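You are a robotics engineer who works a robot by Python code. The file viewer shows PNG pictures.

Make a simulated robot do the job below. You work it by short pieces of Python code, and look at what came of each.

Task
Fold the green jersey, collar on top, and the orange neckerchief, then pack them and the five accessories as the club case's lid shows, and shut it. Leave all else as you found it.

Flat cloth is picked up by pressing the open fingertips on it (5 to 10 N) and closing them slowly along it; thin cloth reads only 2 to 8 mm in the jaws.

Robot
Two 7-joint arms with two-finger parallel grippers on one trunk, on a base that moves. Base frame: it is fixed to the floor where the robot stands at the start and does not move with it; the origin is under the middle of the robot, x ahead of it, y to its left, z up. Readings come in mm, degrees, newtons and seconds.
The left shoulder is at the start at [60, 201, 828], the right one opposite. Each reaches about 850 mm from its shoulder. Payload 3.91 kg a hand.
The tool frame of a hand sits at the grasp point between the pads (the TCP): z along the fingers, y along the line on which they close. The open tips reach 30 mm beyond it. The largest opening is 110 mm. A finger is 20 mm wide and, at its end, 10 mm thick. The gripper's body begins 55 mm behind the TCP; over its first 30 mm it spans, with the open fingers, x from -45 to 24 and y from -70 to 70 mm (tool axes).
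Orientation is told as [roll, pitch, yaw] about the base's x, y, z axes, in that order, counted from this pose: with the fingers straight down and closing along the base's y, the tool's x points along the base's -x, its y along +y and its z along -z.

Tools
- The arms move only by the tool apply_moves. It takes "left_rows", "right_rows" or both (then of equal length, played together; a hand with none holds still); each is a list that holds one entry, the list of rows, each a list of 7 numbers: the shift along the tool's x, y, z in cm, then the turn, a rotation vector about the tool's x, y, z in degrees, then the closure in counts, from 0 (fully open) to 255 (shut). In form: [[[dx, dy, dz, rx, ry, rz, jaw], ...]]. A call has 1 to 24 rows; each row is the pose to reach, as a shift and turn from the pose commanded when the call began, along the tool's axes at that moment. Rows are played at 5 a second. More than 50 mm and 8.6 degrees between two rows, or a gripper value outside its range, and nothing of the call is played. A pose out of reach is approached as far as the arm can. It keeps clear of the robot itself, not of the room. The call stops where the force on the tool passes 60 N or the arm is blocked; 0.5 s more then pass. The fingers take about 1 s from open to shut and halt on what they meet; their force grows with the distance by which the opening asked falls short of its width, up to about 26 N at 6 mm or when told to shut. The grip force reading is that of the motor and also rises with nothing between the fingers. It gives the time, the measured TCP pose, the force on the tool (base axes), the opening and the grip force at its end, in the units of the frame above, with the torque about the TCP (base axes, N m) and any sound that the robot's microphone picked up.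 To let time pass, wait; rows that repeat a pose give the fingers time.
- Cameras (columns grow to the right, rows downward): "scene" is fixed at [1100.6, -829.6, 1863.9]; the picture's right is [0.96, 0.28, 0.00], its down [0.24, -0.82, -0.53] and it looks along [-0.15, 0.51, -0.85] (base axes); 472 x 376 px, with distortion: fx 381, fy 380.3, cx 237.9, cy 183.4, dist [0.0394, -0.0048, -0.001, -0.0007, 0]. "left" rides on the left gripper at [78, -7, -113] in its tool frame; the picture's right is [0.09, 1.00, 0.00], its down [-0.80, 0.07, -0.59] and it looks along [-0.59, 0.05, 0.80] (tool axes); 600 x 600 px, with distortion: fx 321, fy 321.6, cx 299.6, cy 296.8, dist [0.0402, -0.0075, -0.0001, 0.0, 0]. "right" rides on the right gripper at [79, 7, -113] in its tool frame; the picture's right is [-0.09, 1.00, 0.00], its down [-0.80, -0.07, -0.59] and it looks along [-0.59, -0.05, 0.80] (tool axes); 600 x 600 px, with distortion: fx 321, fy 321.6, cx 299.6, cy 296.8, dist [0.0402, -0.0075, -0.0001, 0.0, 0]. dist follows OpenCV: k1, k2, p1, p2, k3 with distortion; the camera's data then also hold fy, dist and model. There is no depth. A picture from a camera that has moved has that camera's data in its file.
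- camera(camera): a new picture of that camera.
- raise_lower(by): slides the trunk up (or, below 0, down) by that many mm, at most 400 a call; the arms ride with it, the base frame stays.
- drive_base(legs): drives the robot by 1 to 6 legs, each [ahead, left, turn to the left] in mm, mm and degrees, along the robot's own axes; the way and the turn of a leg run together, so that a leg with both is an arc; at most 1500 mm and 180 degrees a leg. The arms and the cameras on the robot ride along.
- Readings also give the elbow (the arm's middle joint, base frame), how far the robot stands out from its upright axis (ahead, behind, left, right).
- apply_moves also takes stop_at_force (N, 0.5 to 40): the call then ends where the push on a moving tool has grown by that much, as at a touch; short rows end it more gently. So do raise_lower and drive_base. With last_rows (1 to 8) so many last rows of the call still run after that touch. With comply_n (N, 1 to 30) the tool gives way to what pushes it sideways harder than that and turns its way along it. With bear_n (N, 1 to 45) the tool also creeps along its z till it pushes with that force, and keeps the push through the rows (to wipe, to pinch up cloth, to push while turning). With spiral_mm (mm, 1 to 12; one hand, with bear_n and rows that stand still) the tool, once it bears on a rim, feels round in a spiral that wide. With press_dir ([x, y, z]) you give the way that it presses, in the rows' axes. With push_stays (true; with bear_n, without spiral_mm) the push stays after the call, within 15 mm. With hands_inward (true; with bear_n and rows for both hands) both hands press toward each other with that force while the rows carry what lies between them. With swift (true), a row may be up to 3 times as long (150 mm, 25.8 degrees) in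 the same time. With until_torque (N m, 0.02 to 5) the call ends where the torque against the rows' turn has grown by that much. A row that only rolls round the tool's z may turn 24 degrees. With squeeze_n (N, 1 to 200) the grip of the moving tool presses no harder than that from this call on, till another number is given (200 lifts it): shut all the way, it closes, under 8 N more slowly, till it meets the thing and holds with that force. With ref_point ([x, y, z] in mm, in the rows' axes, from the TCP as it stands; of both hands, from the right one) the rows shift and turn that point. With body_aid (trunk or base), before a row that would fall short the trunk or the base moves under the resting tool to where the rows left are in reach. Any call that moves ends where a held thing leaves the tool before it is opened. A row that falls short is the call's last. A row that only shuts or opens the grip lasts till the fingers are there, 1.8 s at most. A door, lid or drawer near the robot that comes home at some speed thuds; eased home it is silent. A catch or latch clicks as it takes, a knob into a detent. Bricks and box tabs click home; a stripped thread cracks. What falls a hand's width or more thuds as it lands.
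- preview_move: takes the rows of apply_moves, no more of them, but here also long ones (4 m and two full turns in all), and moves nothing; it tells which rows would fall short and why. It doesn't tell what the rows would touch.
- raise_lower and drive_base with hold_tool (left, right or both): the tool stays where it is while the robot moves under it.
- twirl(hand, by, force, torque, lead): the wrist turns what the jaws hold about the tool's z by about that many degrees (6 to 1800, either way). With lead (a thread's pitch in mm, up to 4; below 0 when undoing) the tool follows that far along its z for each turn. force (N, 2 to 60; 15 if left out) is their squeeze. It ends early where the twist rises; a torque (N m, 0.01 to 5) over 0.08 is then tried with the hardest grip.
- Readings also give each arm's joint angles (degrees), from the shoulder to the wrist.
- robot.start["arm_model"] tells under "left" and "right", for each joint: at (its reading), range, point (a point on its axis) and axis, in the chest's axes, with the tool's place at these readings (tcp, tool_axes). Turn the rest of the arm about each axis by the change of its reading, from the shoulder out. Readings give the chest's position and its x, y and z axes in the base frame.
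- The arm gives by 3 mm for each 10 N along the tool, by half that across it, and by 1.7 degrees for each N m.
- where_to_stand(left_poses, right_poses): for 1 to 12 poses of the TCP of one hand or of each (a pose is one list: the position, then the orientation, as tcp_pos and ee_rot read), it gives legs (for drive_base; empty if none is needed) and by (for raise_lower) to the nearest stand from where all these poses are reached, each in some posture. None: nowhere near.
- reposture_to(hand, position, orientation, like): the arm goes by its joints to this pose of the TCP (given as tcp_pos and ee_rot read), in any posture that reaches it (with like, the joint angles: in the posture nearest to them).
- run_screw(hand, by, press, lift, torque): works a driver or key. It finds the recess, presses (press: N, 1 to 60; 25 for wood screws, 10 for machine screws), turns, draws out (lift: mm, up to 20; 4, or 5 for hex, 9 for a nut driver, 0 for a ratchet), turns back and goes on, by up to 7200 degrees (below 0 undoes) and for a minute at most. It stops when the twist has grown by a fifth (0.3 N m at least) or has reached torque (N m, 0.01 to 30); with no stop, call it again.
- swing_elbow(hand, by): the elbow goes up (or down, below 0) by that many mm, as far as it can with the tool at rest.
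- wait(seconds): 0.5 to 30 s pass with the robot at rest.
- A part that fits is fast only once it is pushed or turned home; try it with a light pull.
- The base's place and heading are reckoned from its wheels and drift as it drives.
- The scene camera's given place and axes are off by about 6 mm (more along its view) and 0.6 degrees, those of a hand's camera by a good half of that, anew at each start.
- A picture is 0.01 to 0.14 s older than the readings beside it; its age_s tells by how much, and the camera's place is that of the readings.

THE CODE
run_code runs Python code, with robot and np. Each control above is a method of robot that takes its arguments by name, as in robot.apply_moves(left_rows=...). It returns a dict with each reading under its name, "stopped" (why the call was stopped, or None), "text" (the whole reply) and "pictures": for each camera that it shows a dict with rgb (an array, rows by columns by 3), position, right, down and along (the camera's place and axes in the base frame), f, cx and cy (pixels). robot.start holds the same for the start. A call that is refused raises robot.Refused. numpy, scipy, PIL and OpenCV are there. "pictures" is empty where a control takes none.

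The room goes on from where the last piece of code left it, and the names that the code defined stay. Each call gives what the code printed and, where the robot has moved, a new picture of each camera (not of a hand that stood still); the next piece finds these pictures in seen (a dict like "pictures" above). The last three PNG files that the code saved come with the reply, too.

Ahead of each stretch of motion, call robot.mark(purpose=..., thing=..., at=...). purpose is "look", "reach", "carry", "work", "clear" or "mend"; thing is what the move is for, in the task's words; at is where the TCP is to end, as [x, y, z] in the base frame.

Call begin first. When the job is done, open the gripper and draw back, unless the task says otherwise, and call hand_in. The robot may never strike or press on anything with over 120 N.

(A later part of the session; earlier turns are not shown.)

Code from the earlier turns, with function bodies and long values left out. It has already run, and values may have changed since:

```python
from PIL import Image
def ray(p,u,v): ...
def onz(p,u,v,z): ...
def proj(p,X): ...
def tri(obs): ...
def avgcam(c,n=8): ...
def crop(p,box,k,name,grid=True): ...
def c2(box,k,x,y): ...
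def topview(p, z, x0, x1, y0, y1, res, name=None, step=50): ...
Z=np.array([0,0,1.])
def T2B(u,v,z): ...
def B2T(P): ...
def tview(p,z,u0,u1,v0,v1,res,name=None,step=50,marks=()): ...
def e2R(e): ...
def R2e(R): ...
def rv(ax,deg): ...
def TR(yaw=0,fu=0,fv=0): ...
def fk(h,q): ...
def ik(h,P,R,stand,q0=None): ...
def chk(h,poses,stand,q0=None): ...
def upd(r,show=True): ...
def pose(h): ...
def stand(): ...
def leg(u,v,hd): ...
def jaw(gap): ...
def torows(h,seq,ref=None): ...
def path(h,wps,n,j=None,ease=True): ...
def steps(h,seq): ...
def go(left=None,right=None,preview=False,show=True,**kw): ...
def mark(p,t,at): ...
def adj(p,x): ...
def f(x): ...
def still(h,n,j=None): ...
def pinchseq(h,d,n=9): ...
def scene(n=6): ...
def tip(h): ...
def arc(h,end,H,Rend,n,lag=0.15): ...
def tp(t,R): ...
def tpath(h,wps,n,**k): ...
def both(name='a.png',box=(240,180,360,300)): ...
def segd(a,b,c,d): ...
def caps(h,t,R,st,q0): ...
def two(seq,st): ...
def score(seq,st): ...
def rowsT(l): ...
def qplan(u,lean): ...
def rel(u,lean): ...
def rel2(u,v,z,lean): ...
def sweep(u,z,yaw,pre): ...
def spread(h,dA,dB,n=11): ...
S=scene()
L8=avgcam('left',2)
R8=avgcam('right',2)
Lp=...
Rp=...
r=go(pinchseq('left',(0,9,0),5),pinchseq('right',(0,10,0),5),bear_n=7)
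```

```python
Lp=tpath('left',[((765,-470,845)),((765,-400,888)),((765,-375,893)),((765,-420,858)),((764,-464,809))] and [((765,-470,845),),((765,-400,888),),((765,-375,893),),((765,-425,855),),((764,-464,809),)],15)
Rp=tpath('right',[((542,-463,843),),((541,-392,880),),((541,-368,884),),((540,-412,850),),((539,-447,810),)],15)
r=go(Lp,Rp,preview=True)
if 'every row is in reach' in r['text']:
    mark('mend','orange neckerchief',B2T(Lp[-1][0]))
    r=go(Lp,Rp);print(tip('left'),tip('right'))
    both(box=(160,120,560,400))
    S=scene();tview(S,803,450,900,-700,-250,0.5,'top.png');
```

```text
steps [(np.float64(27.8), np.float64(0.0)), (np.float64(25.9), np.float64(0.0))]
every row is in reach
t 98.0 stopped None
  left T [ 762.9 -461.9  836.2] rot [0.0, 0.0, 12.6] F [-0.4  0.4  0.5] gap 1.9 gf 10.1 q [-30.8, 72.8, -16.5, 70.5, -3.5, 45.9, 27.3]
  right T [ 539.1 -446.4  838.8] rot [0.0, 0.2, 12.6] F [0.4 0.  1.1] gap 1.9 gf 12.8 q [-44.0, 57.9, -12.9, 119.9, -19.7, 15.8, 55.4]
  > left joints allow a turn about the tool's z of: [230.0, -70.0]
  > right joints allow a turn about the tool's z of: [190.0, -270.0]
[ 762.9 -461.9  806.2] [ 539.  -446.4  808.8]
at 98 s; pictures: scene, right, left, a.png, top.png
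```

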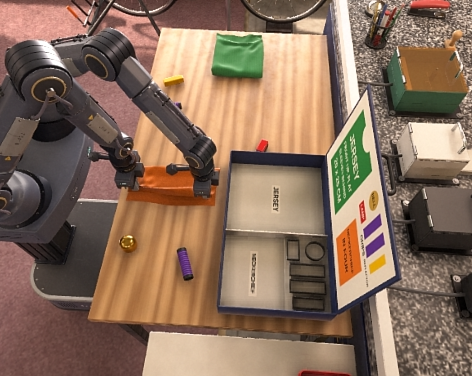

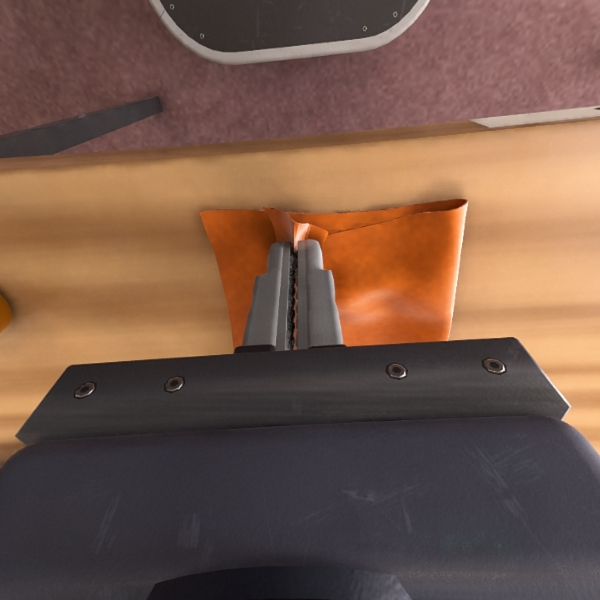

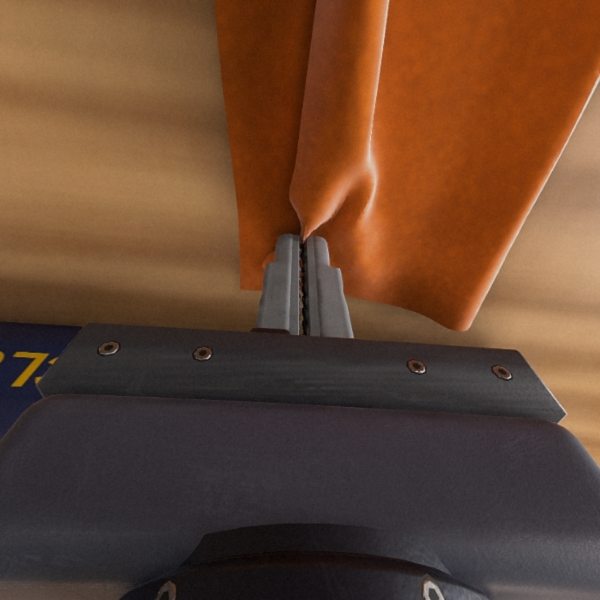

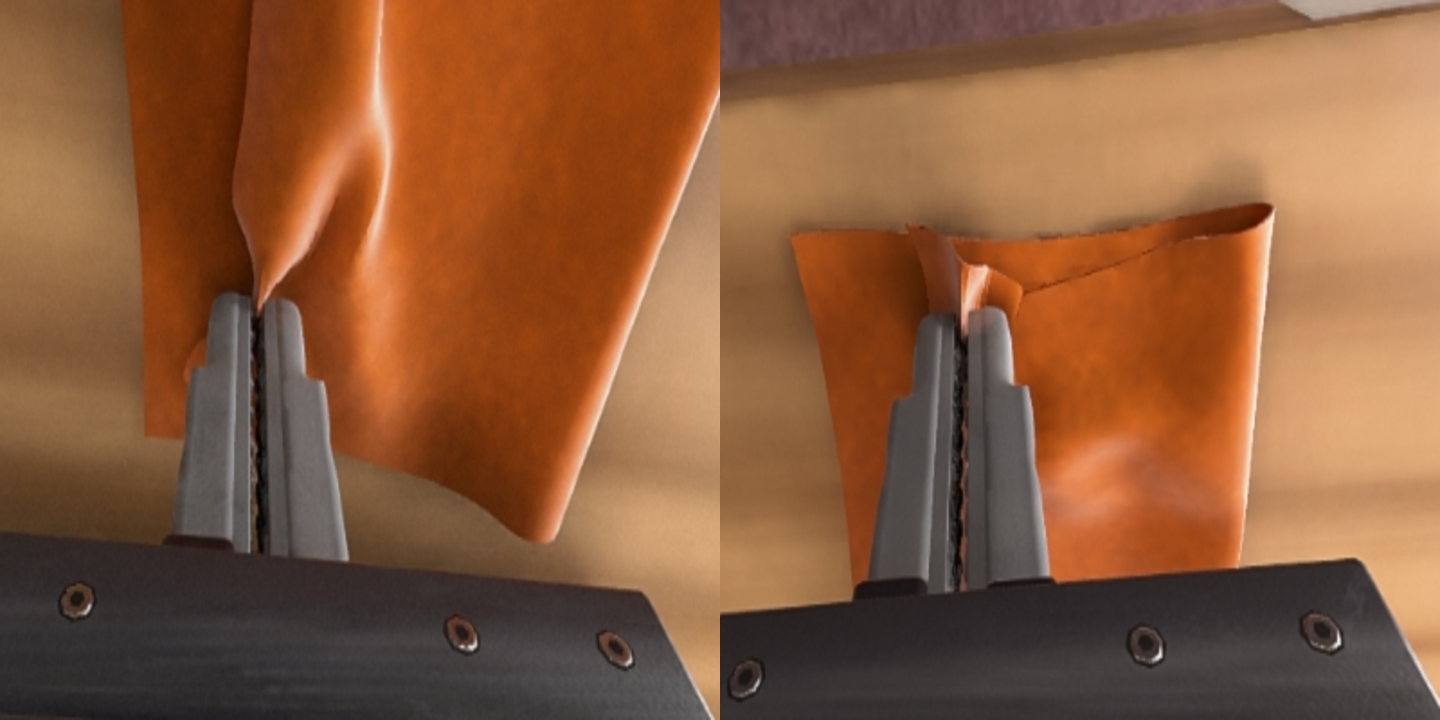

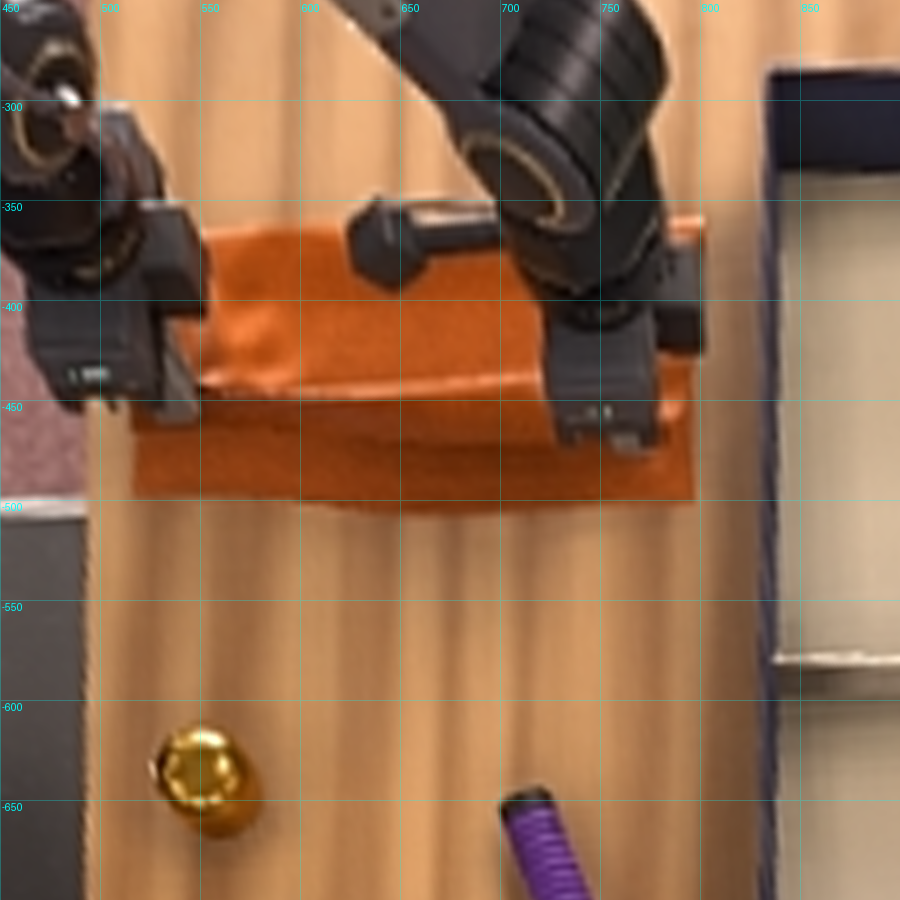

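```python
go(still('left',4),still('right',4),bear_n=4,show=False);print(tip('left'),tip('right'))
def unpinch(h,d,n=7,g0=2):
    P,R=pose(h);d=np.array(d,float);L=np.linalg.norm(d)
    return [(P+T2B(*d)/2*min(1,i/n),R,jaw(g0+L*min(1,i/n))) for i in range(1,n+2)]
go(unpinch('left',(0,-24,0)),unpinch('right',(0,-30,0)),bear_n=4,show=False);print(tip('left'),tip('right'))
both(box=(160,120,560,400))
```

```text
[ 763.  -461.3  801.2] [ 539.  -446.6  806. ]
[ 763.6 -473.5  801. ] [ 539.3 -460.3  802. ]
at 101 s; pictures: scene, right, left, a.png
```

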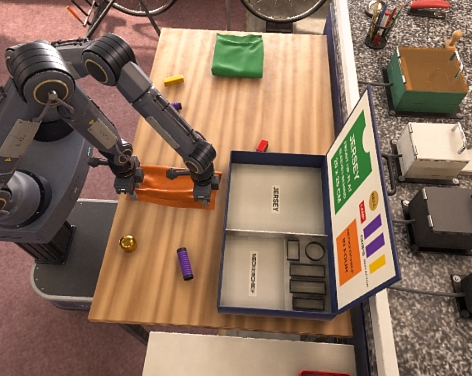

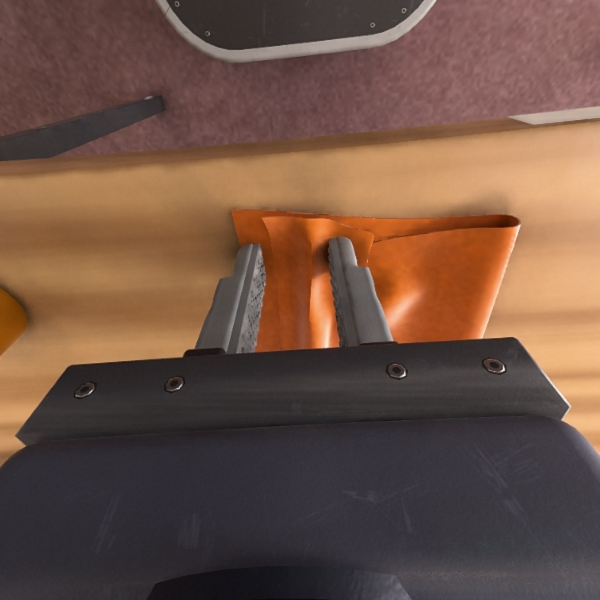

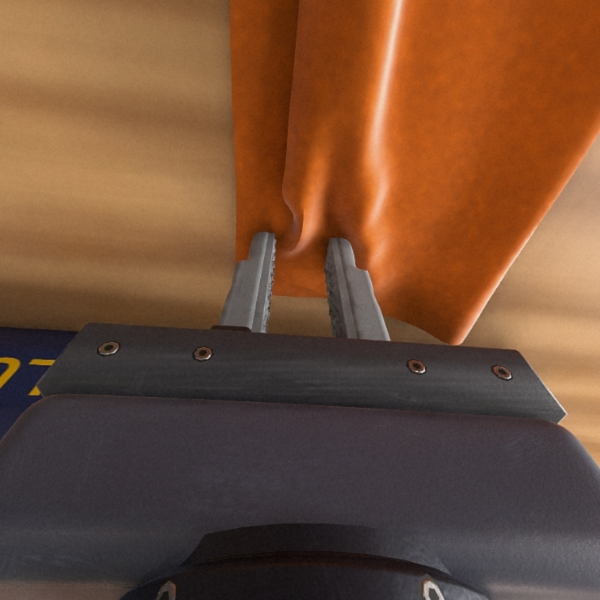

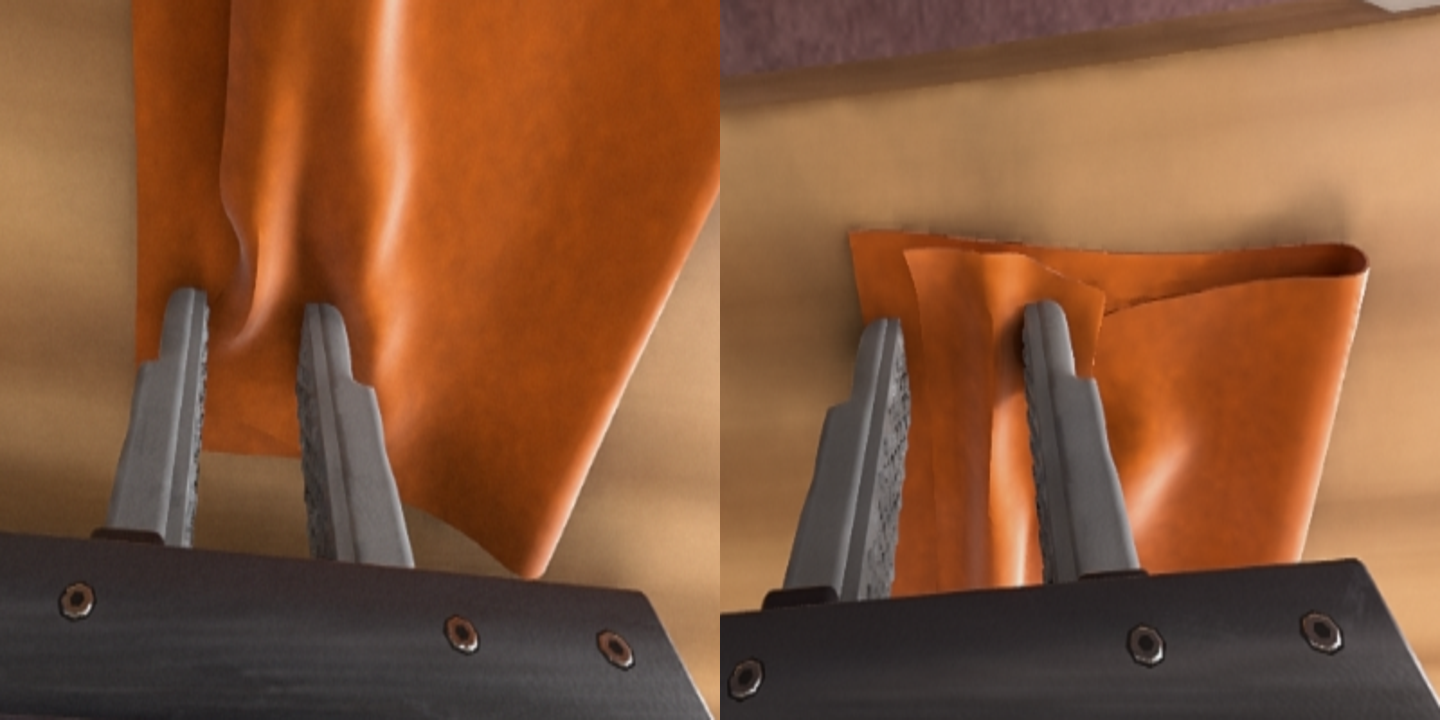

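```python
Lp=tpath('left',[((763,-471,825),TR(0),None,2),((730,-400,865),TR(-40,0,-6),jaw(32),8),((655,-372,850),TR(-90,0,-16),jaw(32),16)],16,ease=False)
Rp=tpath('right',[((539,-461,826),TR(0),None,2),((560,-500,860),TR(40,0,6),jaw(32),8),((655,-460,850),TR(90,0,16),jaw(32),16)],16,ease=False)
r=go(Lp,Rp,preview=True)
if 'every row is in reach' in r['text']:
    mark('reach','orange neckerchief',B2T(Lp[-1][0]))
    r=go(Lp,Rp);print(tip('left'),tip('right'))
    L7=avgcam('left',3);R7=avgcam('right',3)
    tview(L7,802,450,850,-550,-300,0.4,'a.png');tview(R7,802,450,850,-550,-300,0.4,'b.png');
    S=scene();tview(S,803,450,900,-700,-250,0.5,'top.png');
```

```text
steps [(np.float64(19.1), np.float64(6.7)), (np.float64(19.3), np.float64(6.7))]
every row is in reach
t 105.0 stopped None
  left T [ 654.2 -363.9  878.1] rot [0.1, -15.9, -77.6] F [0.1 0.1 0.2] gap 31.9 gf 0.1 q [0.4, 47.3, 11.2, 109.5, -28.3, 26.8, -57.3]
  right T [ 655.2 -468.5  877.5] rot [0.3, -15.5, 102.5] F [-0.1 -0.1 -0.3] gap 31.9 gf 0.0 q [1.9, 52.9, 22.0, 106.4, -44.6, 32.0, -38.0]
  > left joints allow a turn about the tool's z of: [140.0, -310.0]
  > right joints allow a turn about the tool's z of: [300.0, -150.0]
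[ 654.2 -372.1  849.2] [ 655.  -460.5  848.6]
at 105 s; pictures: scene, right, left, a.png, b.png, top.png
```

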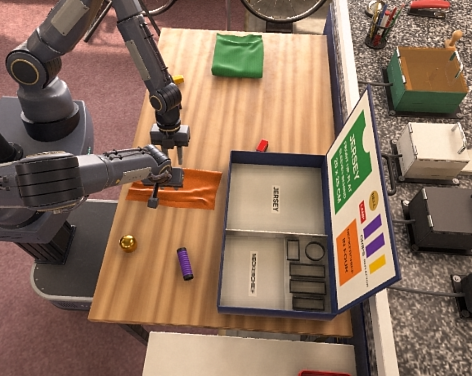

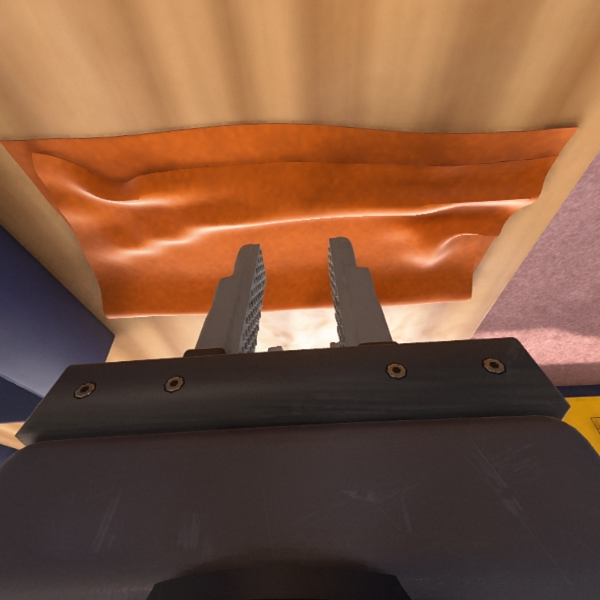

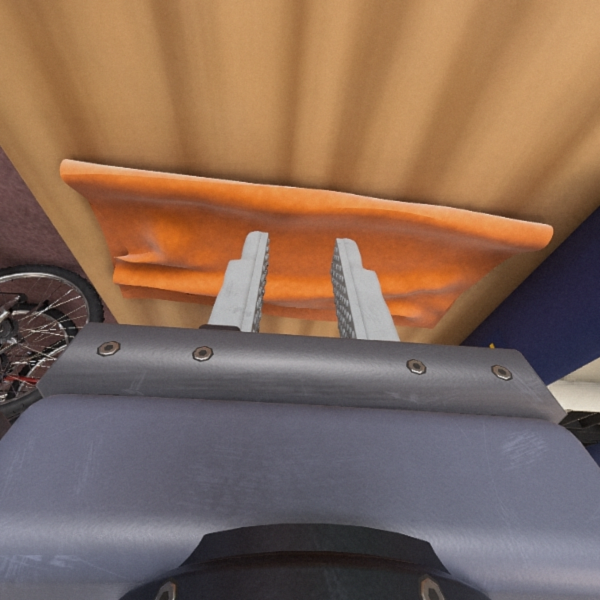

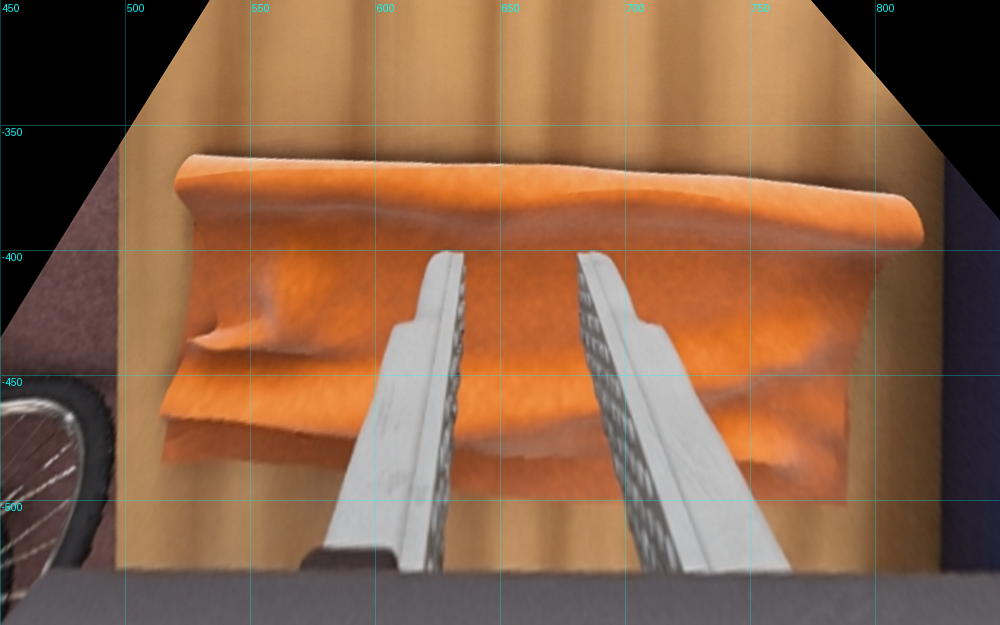

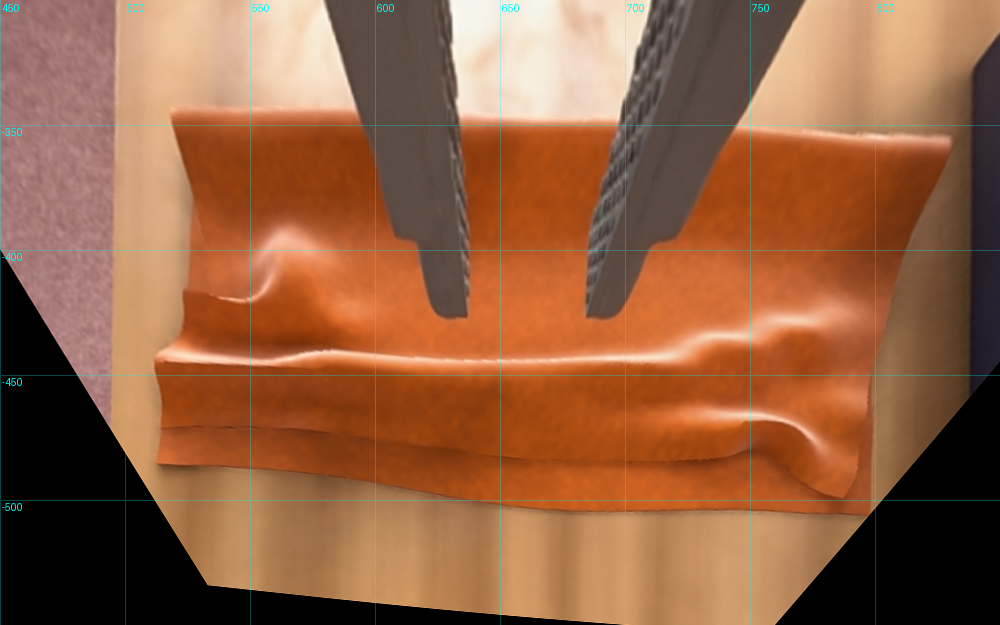

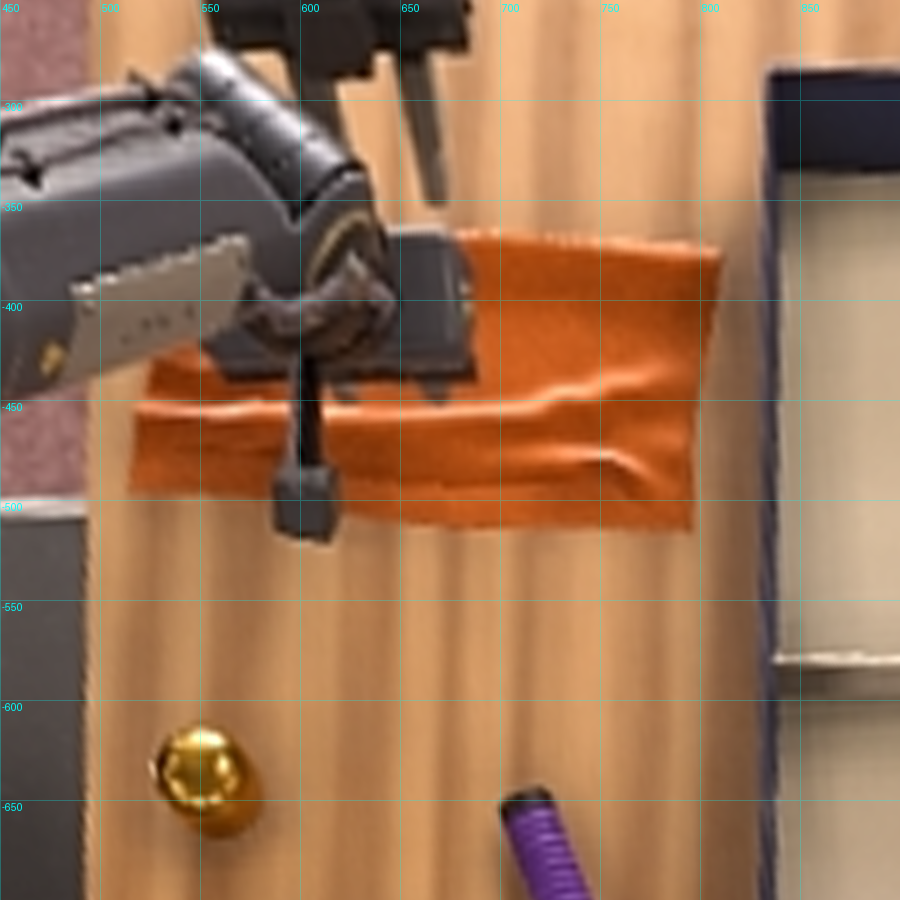

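```python
def TRy(yaw,fu,fv,extra): return rv(Z,extra)@TR(yaw,fu,fv)
Lp=tpath('left',[((663,-381,812),TRy(-90,0,-16,-4),jaw(34))],3);Rp=tpath('right',[((657,-467,813),TRy(90,0,16,-4),jaw(34))],3)
r=go(Lp,Rp,preview=True)
if 'every row is in reach' in r['text']:
    go(Lp,Rp,show=False)
    go(still('left',5),still('right',5),bear_n=8,show=False);print(tip('left'),tip('right'))
    r=go(pinchseq('left',(0,0,0),7),pinchseq('right',(0,0,0),7),bear_n=8);print(tip('left'),tip('right'))
    both(box=(200,150,400,350))
```

```text
steps [(np.float64(13.1), np.float64(1.3)), (np.float64(12.1), np.float64(1.3))]
every row is in reach
[ 663.  -383.5  803.8] [ 657.3 -463.7  804.6]
t 113.1 stopped None
  left T [ 664.1 -376.5  832.7] rot [0.1, -15.8, -81.2] F [-0.8  0.7 11. ] gap 1.9 gf 26.3 q [0.2, 55.9, 9.8, 104.5, -30.9, 24.4, -59.4]
  right T [ 657.1 -471.5  833.4] rot [-0.4, -16.2, 99.0] F [-0.9 -0.9  7.4] gap 1.9 gf 26.2 q [0.1, 58.0, 15.5, 106.0, -48.2, 23.3, -33.0]
  > left joints allow a turn about the tool's z of: [140.0, -310.0]
  > right joints allow a turn about the tool's z of: [300.0, -150.0]
[ 663.6 -384.7  803.8] [ 657.8 -463.2  804.6]
at 113 s; pictures: scene, right, left, a.png
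```

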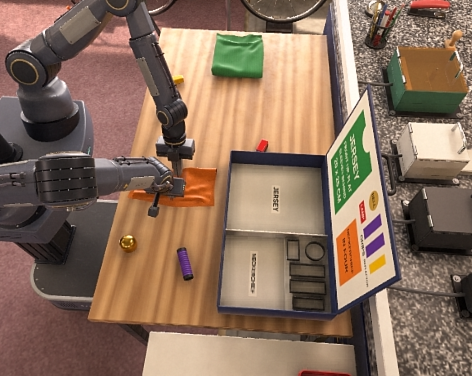

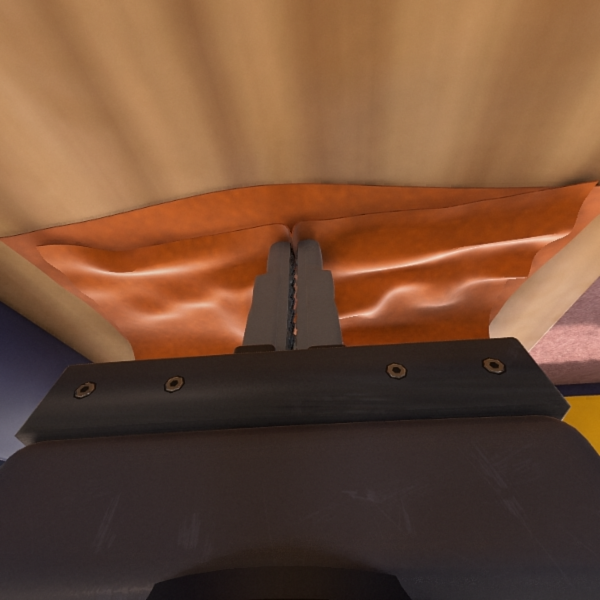

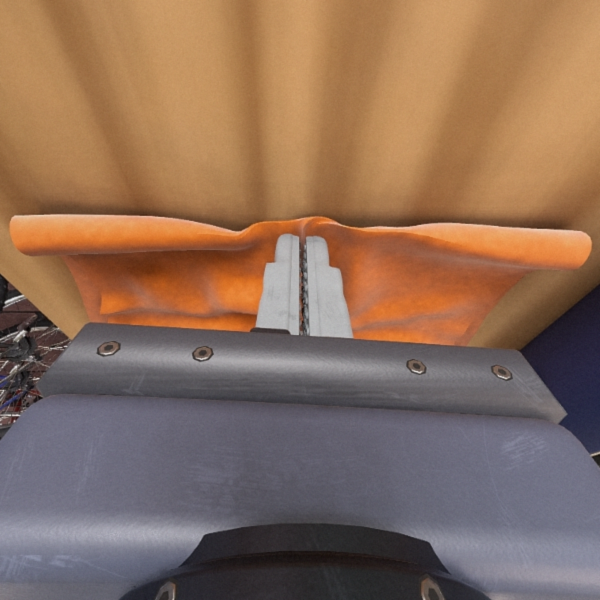

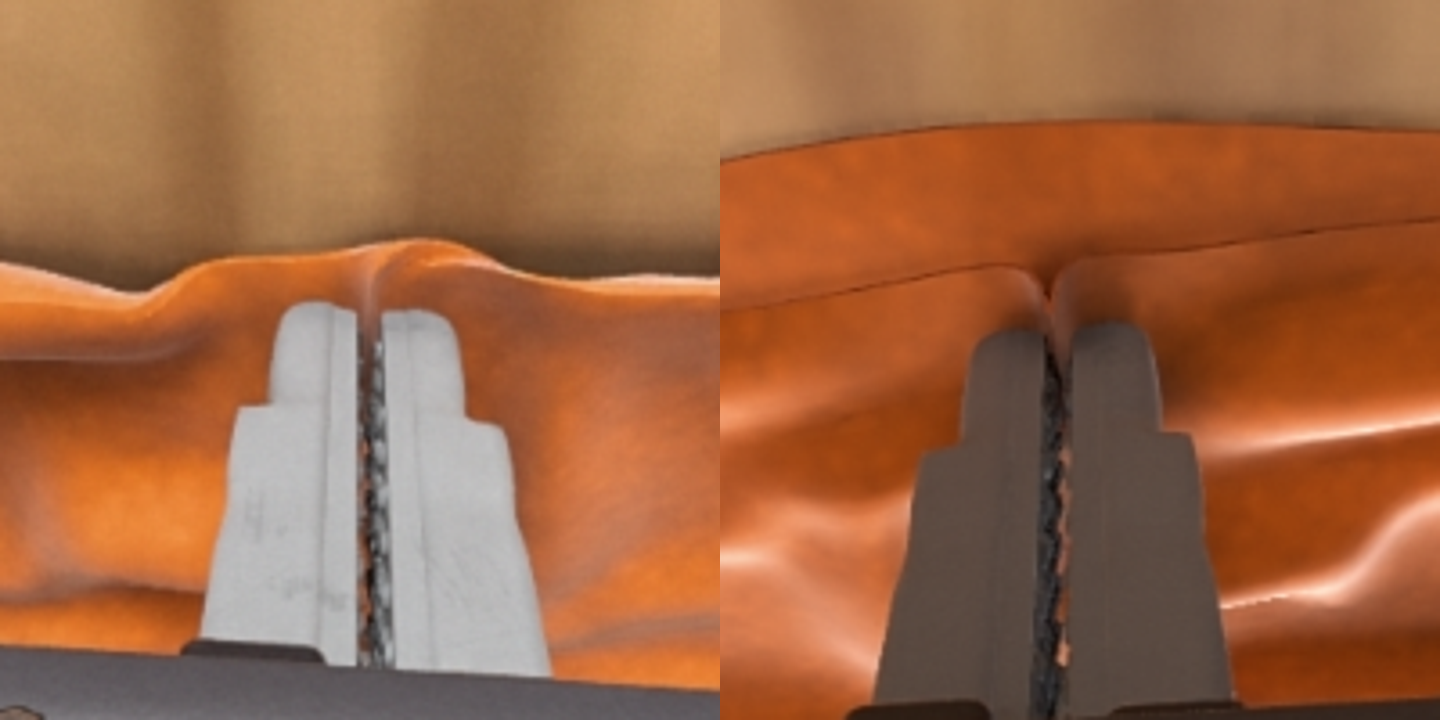

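```python
Rr=TRy(90,0,16,-4);Rl=TRy(-90,0,-16,-4)
Lp=tpath('left',[((663.5,-384,808),Rl)],6,ease=False)
Rp=tpath('right',[((657.8,-464,809),Rr,jaw(20),2),((657,-472,812),Rr,jaw(36),4),((656.5,-482,811),Rr,jaw(36),6)],6,ease=False)
mark('mend','orange neckerchief',B2T(Rp[-1][0]))
go(Lp,Rp,show=False)
go(right=still('right',5),bear_n=8,show=False);print(tip('left'),tip('right'))
Image.fromarray(avgcam('right',2)['rgb']).crop((200,150,400,350)).resize((800,800),Image.BICUBIC).save('b.png')
r=go(right=pinchseq('right',(0,0,0),7),bear_n=8);print(tip('left'),tip('right'))
both(box=(200,150,400,350))
```

```text
[ 663.  -383.8  804.7] [ 656.2 -480.8  804.2]
t 120.2 stopped None
  left T [ 663.5 -375.6  833.8] rot [0.0, -15.9, -81.2] F [0.4 0.1 0.3] gap 1.9 gf 25.5 q [0.3, 55.6, 9.9, 104.7, -30.9, 24.4, -59.4]
  right T [ 655.8 -488.5  833.1] rot [-0.2, -16.1, 98.4] F [-1.1 -1.2  9.4] gap 2.7 gf 26.2 q [2.4, 56.7, 15.5, 107.2, -48.0, 23.2, -34.6]
  > right joints allow a turn about the tool's z of: [300.0, -150.0]
[ 663.  -383.8  804.9] [ 656.5 -480.2  804.3]
at 120 s; pictures: scene, right, b.png, a.png
```

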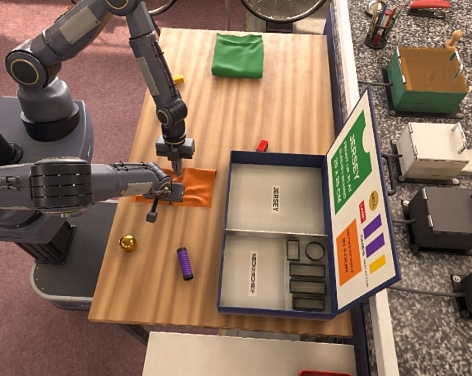

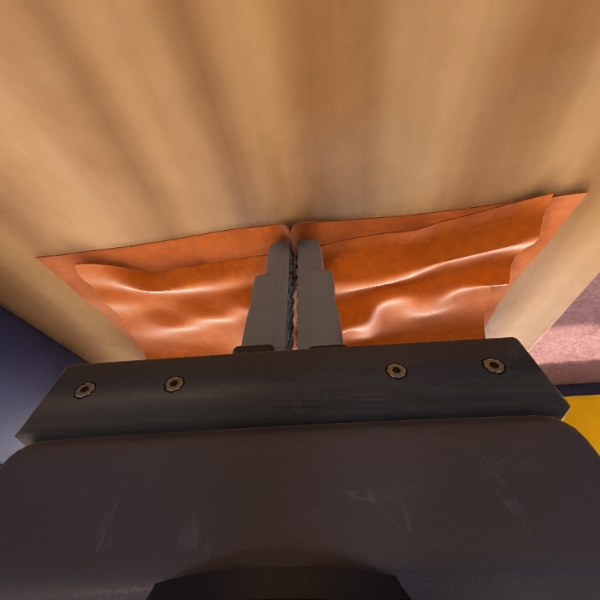

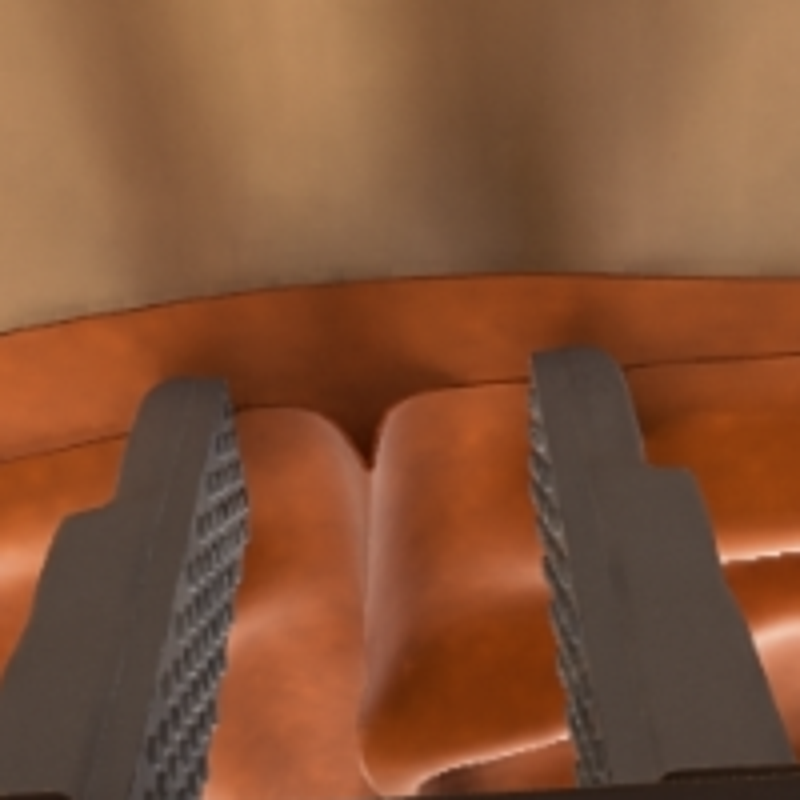

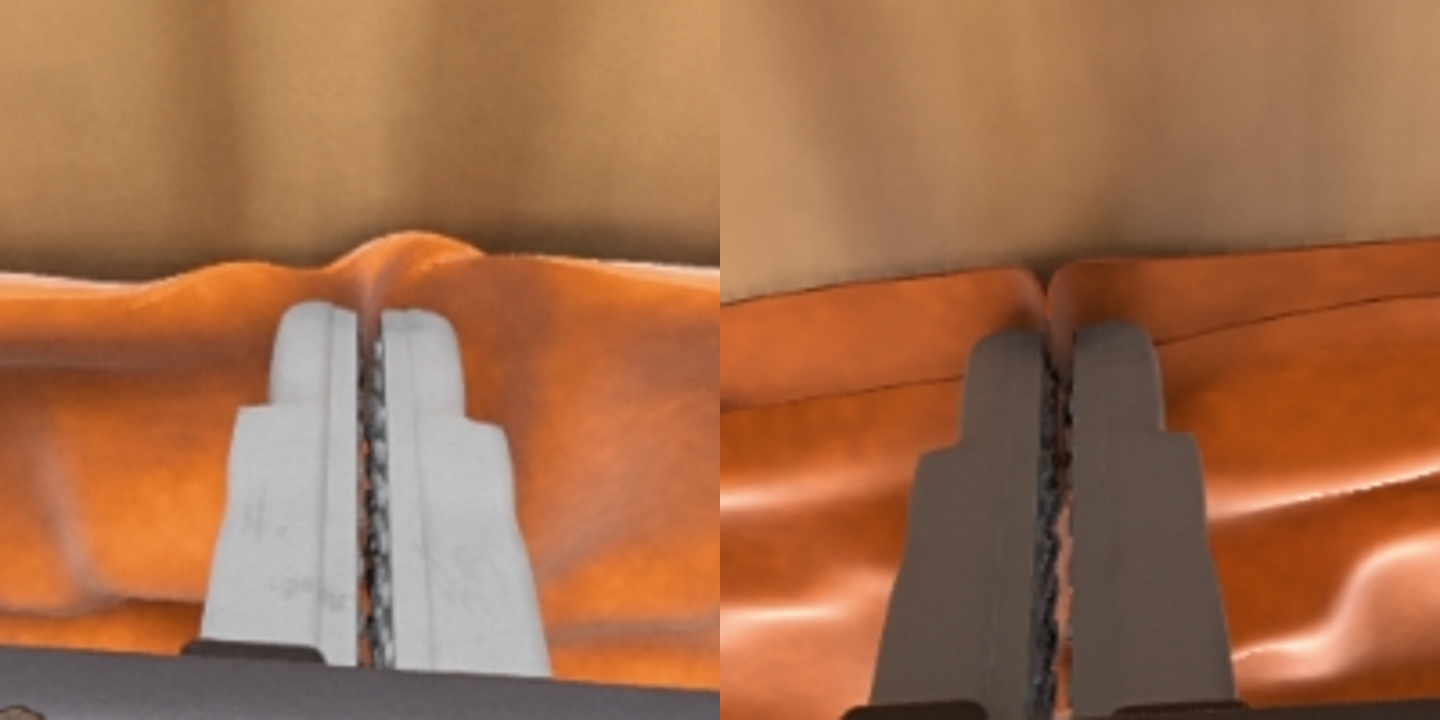

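```python
Lp=tpath('left',[((668,-383,880),),((720,-381,945),),((772,-381,950),TR(-90,0,-16))],11)
Rp=tpath('right',[((662,-480,880),),((718,-478,945),),((772,-478,950),TR(90,0,16))],11)
r=go(Lp,Rp,preview=True)
if 'every row is in reach' in r['text']:
    mark('work','orange neckerchief',B2T(Lp[-1][0]))
    r=go(Lp,Rp);print(tip('left'),tip('right'))
    crop(avgcam('scene',4),(140,130,260,240),8,'a.png')
```

```text
steps [(np.float64(24.7), np.float64(1.6)), (np.float64(25.4), np.float64(1.7))]
every row is in reach
t 123.0 stopped None
  left T [ 771.8 -372.8  978. ] rot [0.0, -16.3, -77.6] F [ 0.2 -0.1  0.1] gap 1.9 gf 26.0 q [0.4, 48.7, 18.8, 80.6, -21.8, 55.1, -64.9]
  right T [ 772.  -486.1  975.3] rot [0.1, -16.1, 102.7] F [-0.5  0.2 -0.2] gap 2.7 gf 26.3 q [4.9, 53.0, 30.7, 79.3, -33.5, 58.0, -55.6]
  > left joints allow a turn about the tool's z of: [130.0, -280.0]
  > right joints allow a turn about the tool's z of: [280.0, -130.0]
[ 771.7 -381.3  949.2] [ 772.  -477.8  946.5]
at 124 s; pictures: scene, right, left, a.png
```

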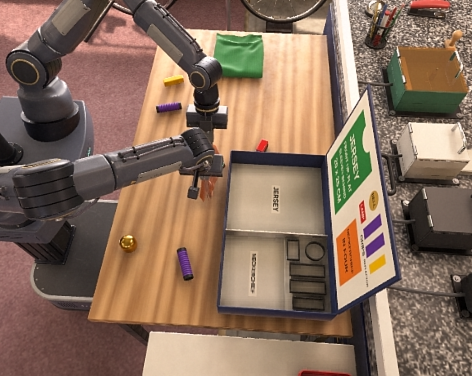

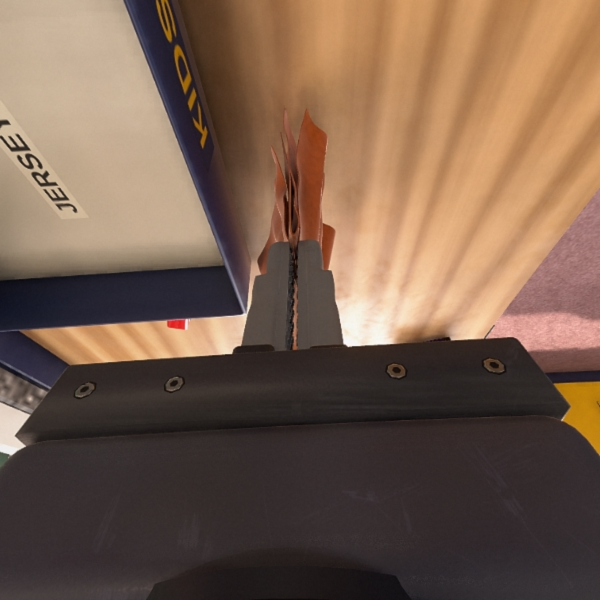

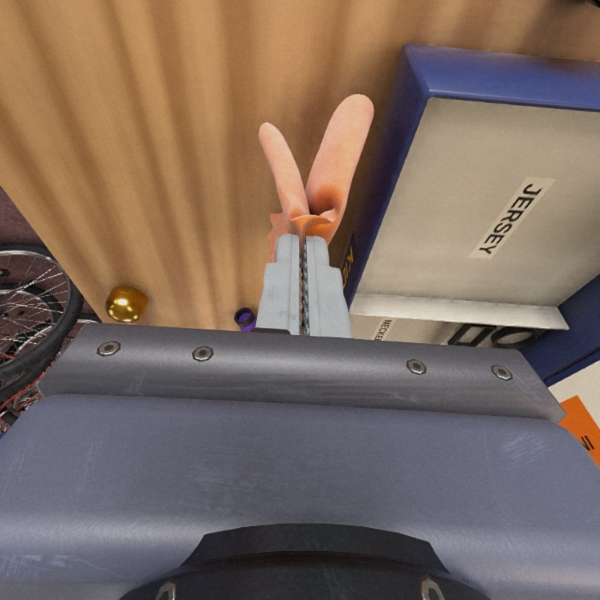

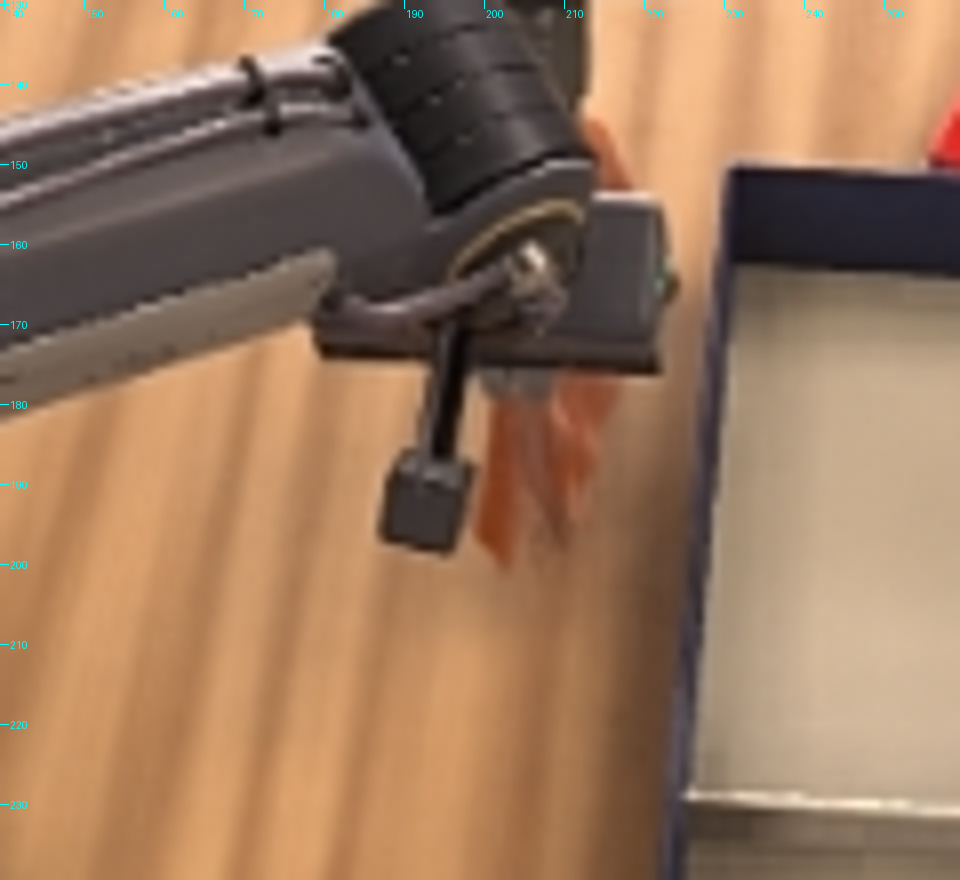

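```python
def lay(v,fv,yaw): return [((748,v,936),TR(yaw,16,fv)),((712,v,905),TR(yaw,28,fv)),((662,v,855),TR(yaw,32,fv)),((622,v,813),TR(yaw,32,fv))]
Lp=tpath('left',lay(-381,-16,-90),14);Rp=tpath('right',lay(-478,16,90),14)
r=go(Lp,Rp,preview=True)
if 'every row is in reach' in r['text']:
    r=go(Lp,Rp);print(tip('left'),tip('right'))
    S=scene();tview(S,805,450,900,-700,-250,0.5,'top.png');
```

```text
steps [(np.float64(23.1), np.float64(4.1)), (np.float64(23.1), np.float64(4.1))]
every row is in reach
t 129.4 stopped None
  left T [ 606.5 -372.6  838.1] rot [32.4, -15.0, -82.0] F [-0.5  0.6 -0.1] gap 1.9 gf 26.0 q [-26.0, 59.3, -14.9, 134.7, 0.1, -42.0, -74.3]
  right T [ 606.3 -486.3  837.9] rot [-32.4, -15.0, 106.9] F [-0.3 -0.2 -0.5] gap 2.3 gf 26.1 q [-60.9, 77.3, -44.3, 133.2, -22.3, -47.1, -21.5]
  > left joints allow a turn about the tool's z of: [0.0, -360.0]
  > right joints allow a turn about the tool's z of: [360.0, 0.0]
[ 622.  -380.4  813.6] [ 621.9 -478.5  813.4]
at 129 s; pictures: scene, right, left, top.png
```

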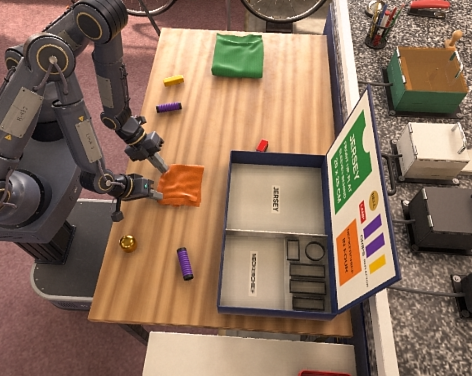

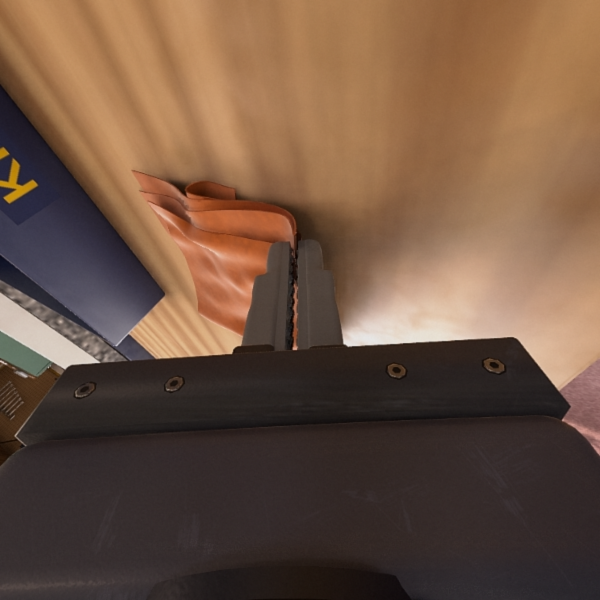

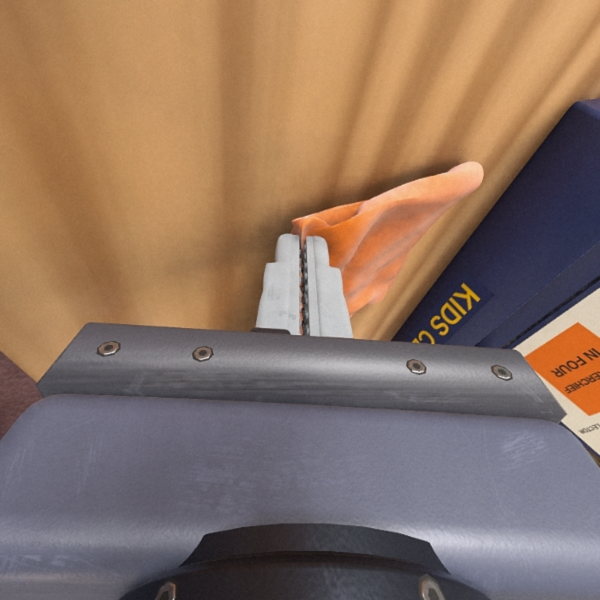

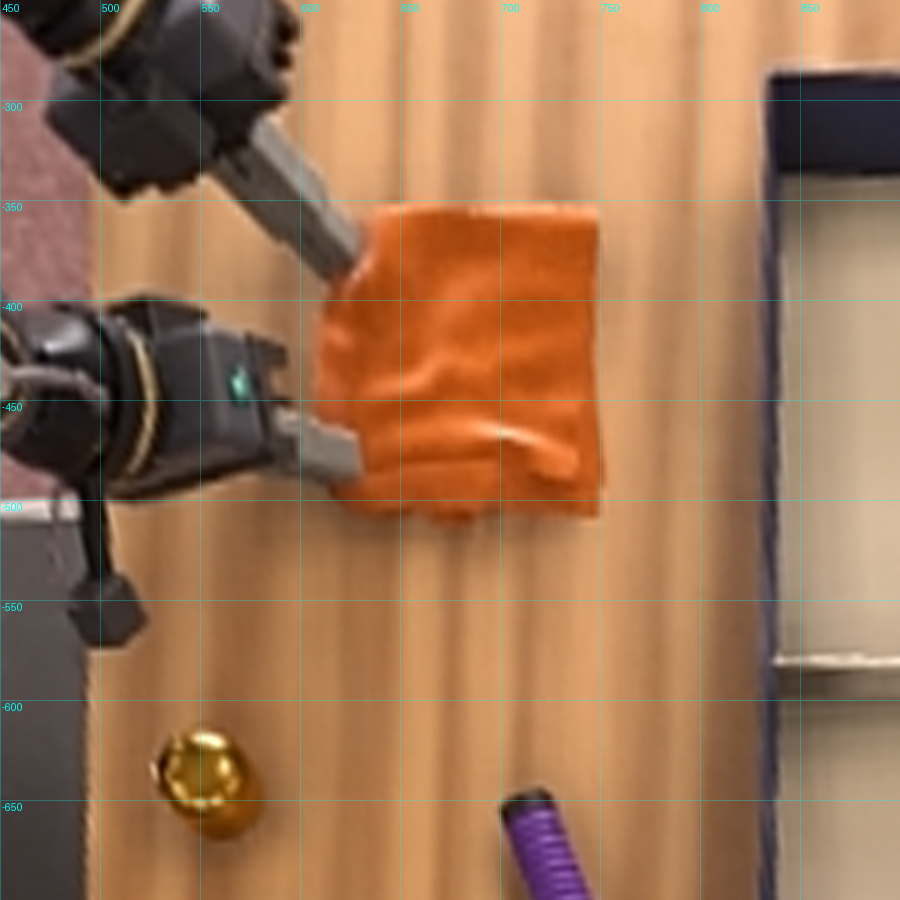

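```python
R9=avgcam('right',4);L9=avgcam('left',4)
crop(R9,(120,140,320,290),7,'a.png');crop(L9,(280,140,500,330),6,'b.png')
for n,(x,y) in {'top end':(133,171),'loop':(186,188),'loop end':(236,189)}.items(): print(n,B2T(onz(R9,x,y,803)))
```

```text
top end [ 749.  -495.9  803. ]
loop [ 704.1 -492.6  803. ]
loop end [ 663.1 -500.1  803. ]
at 129 s; pictures: a.png, b.png
```

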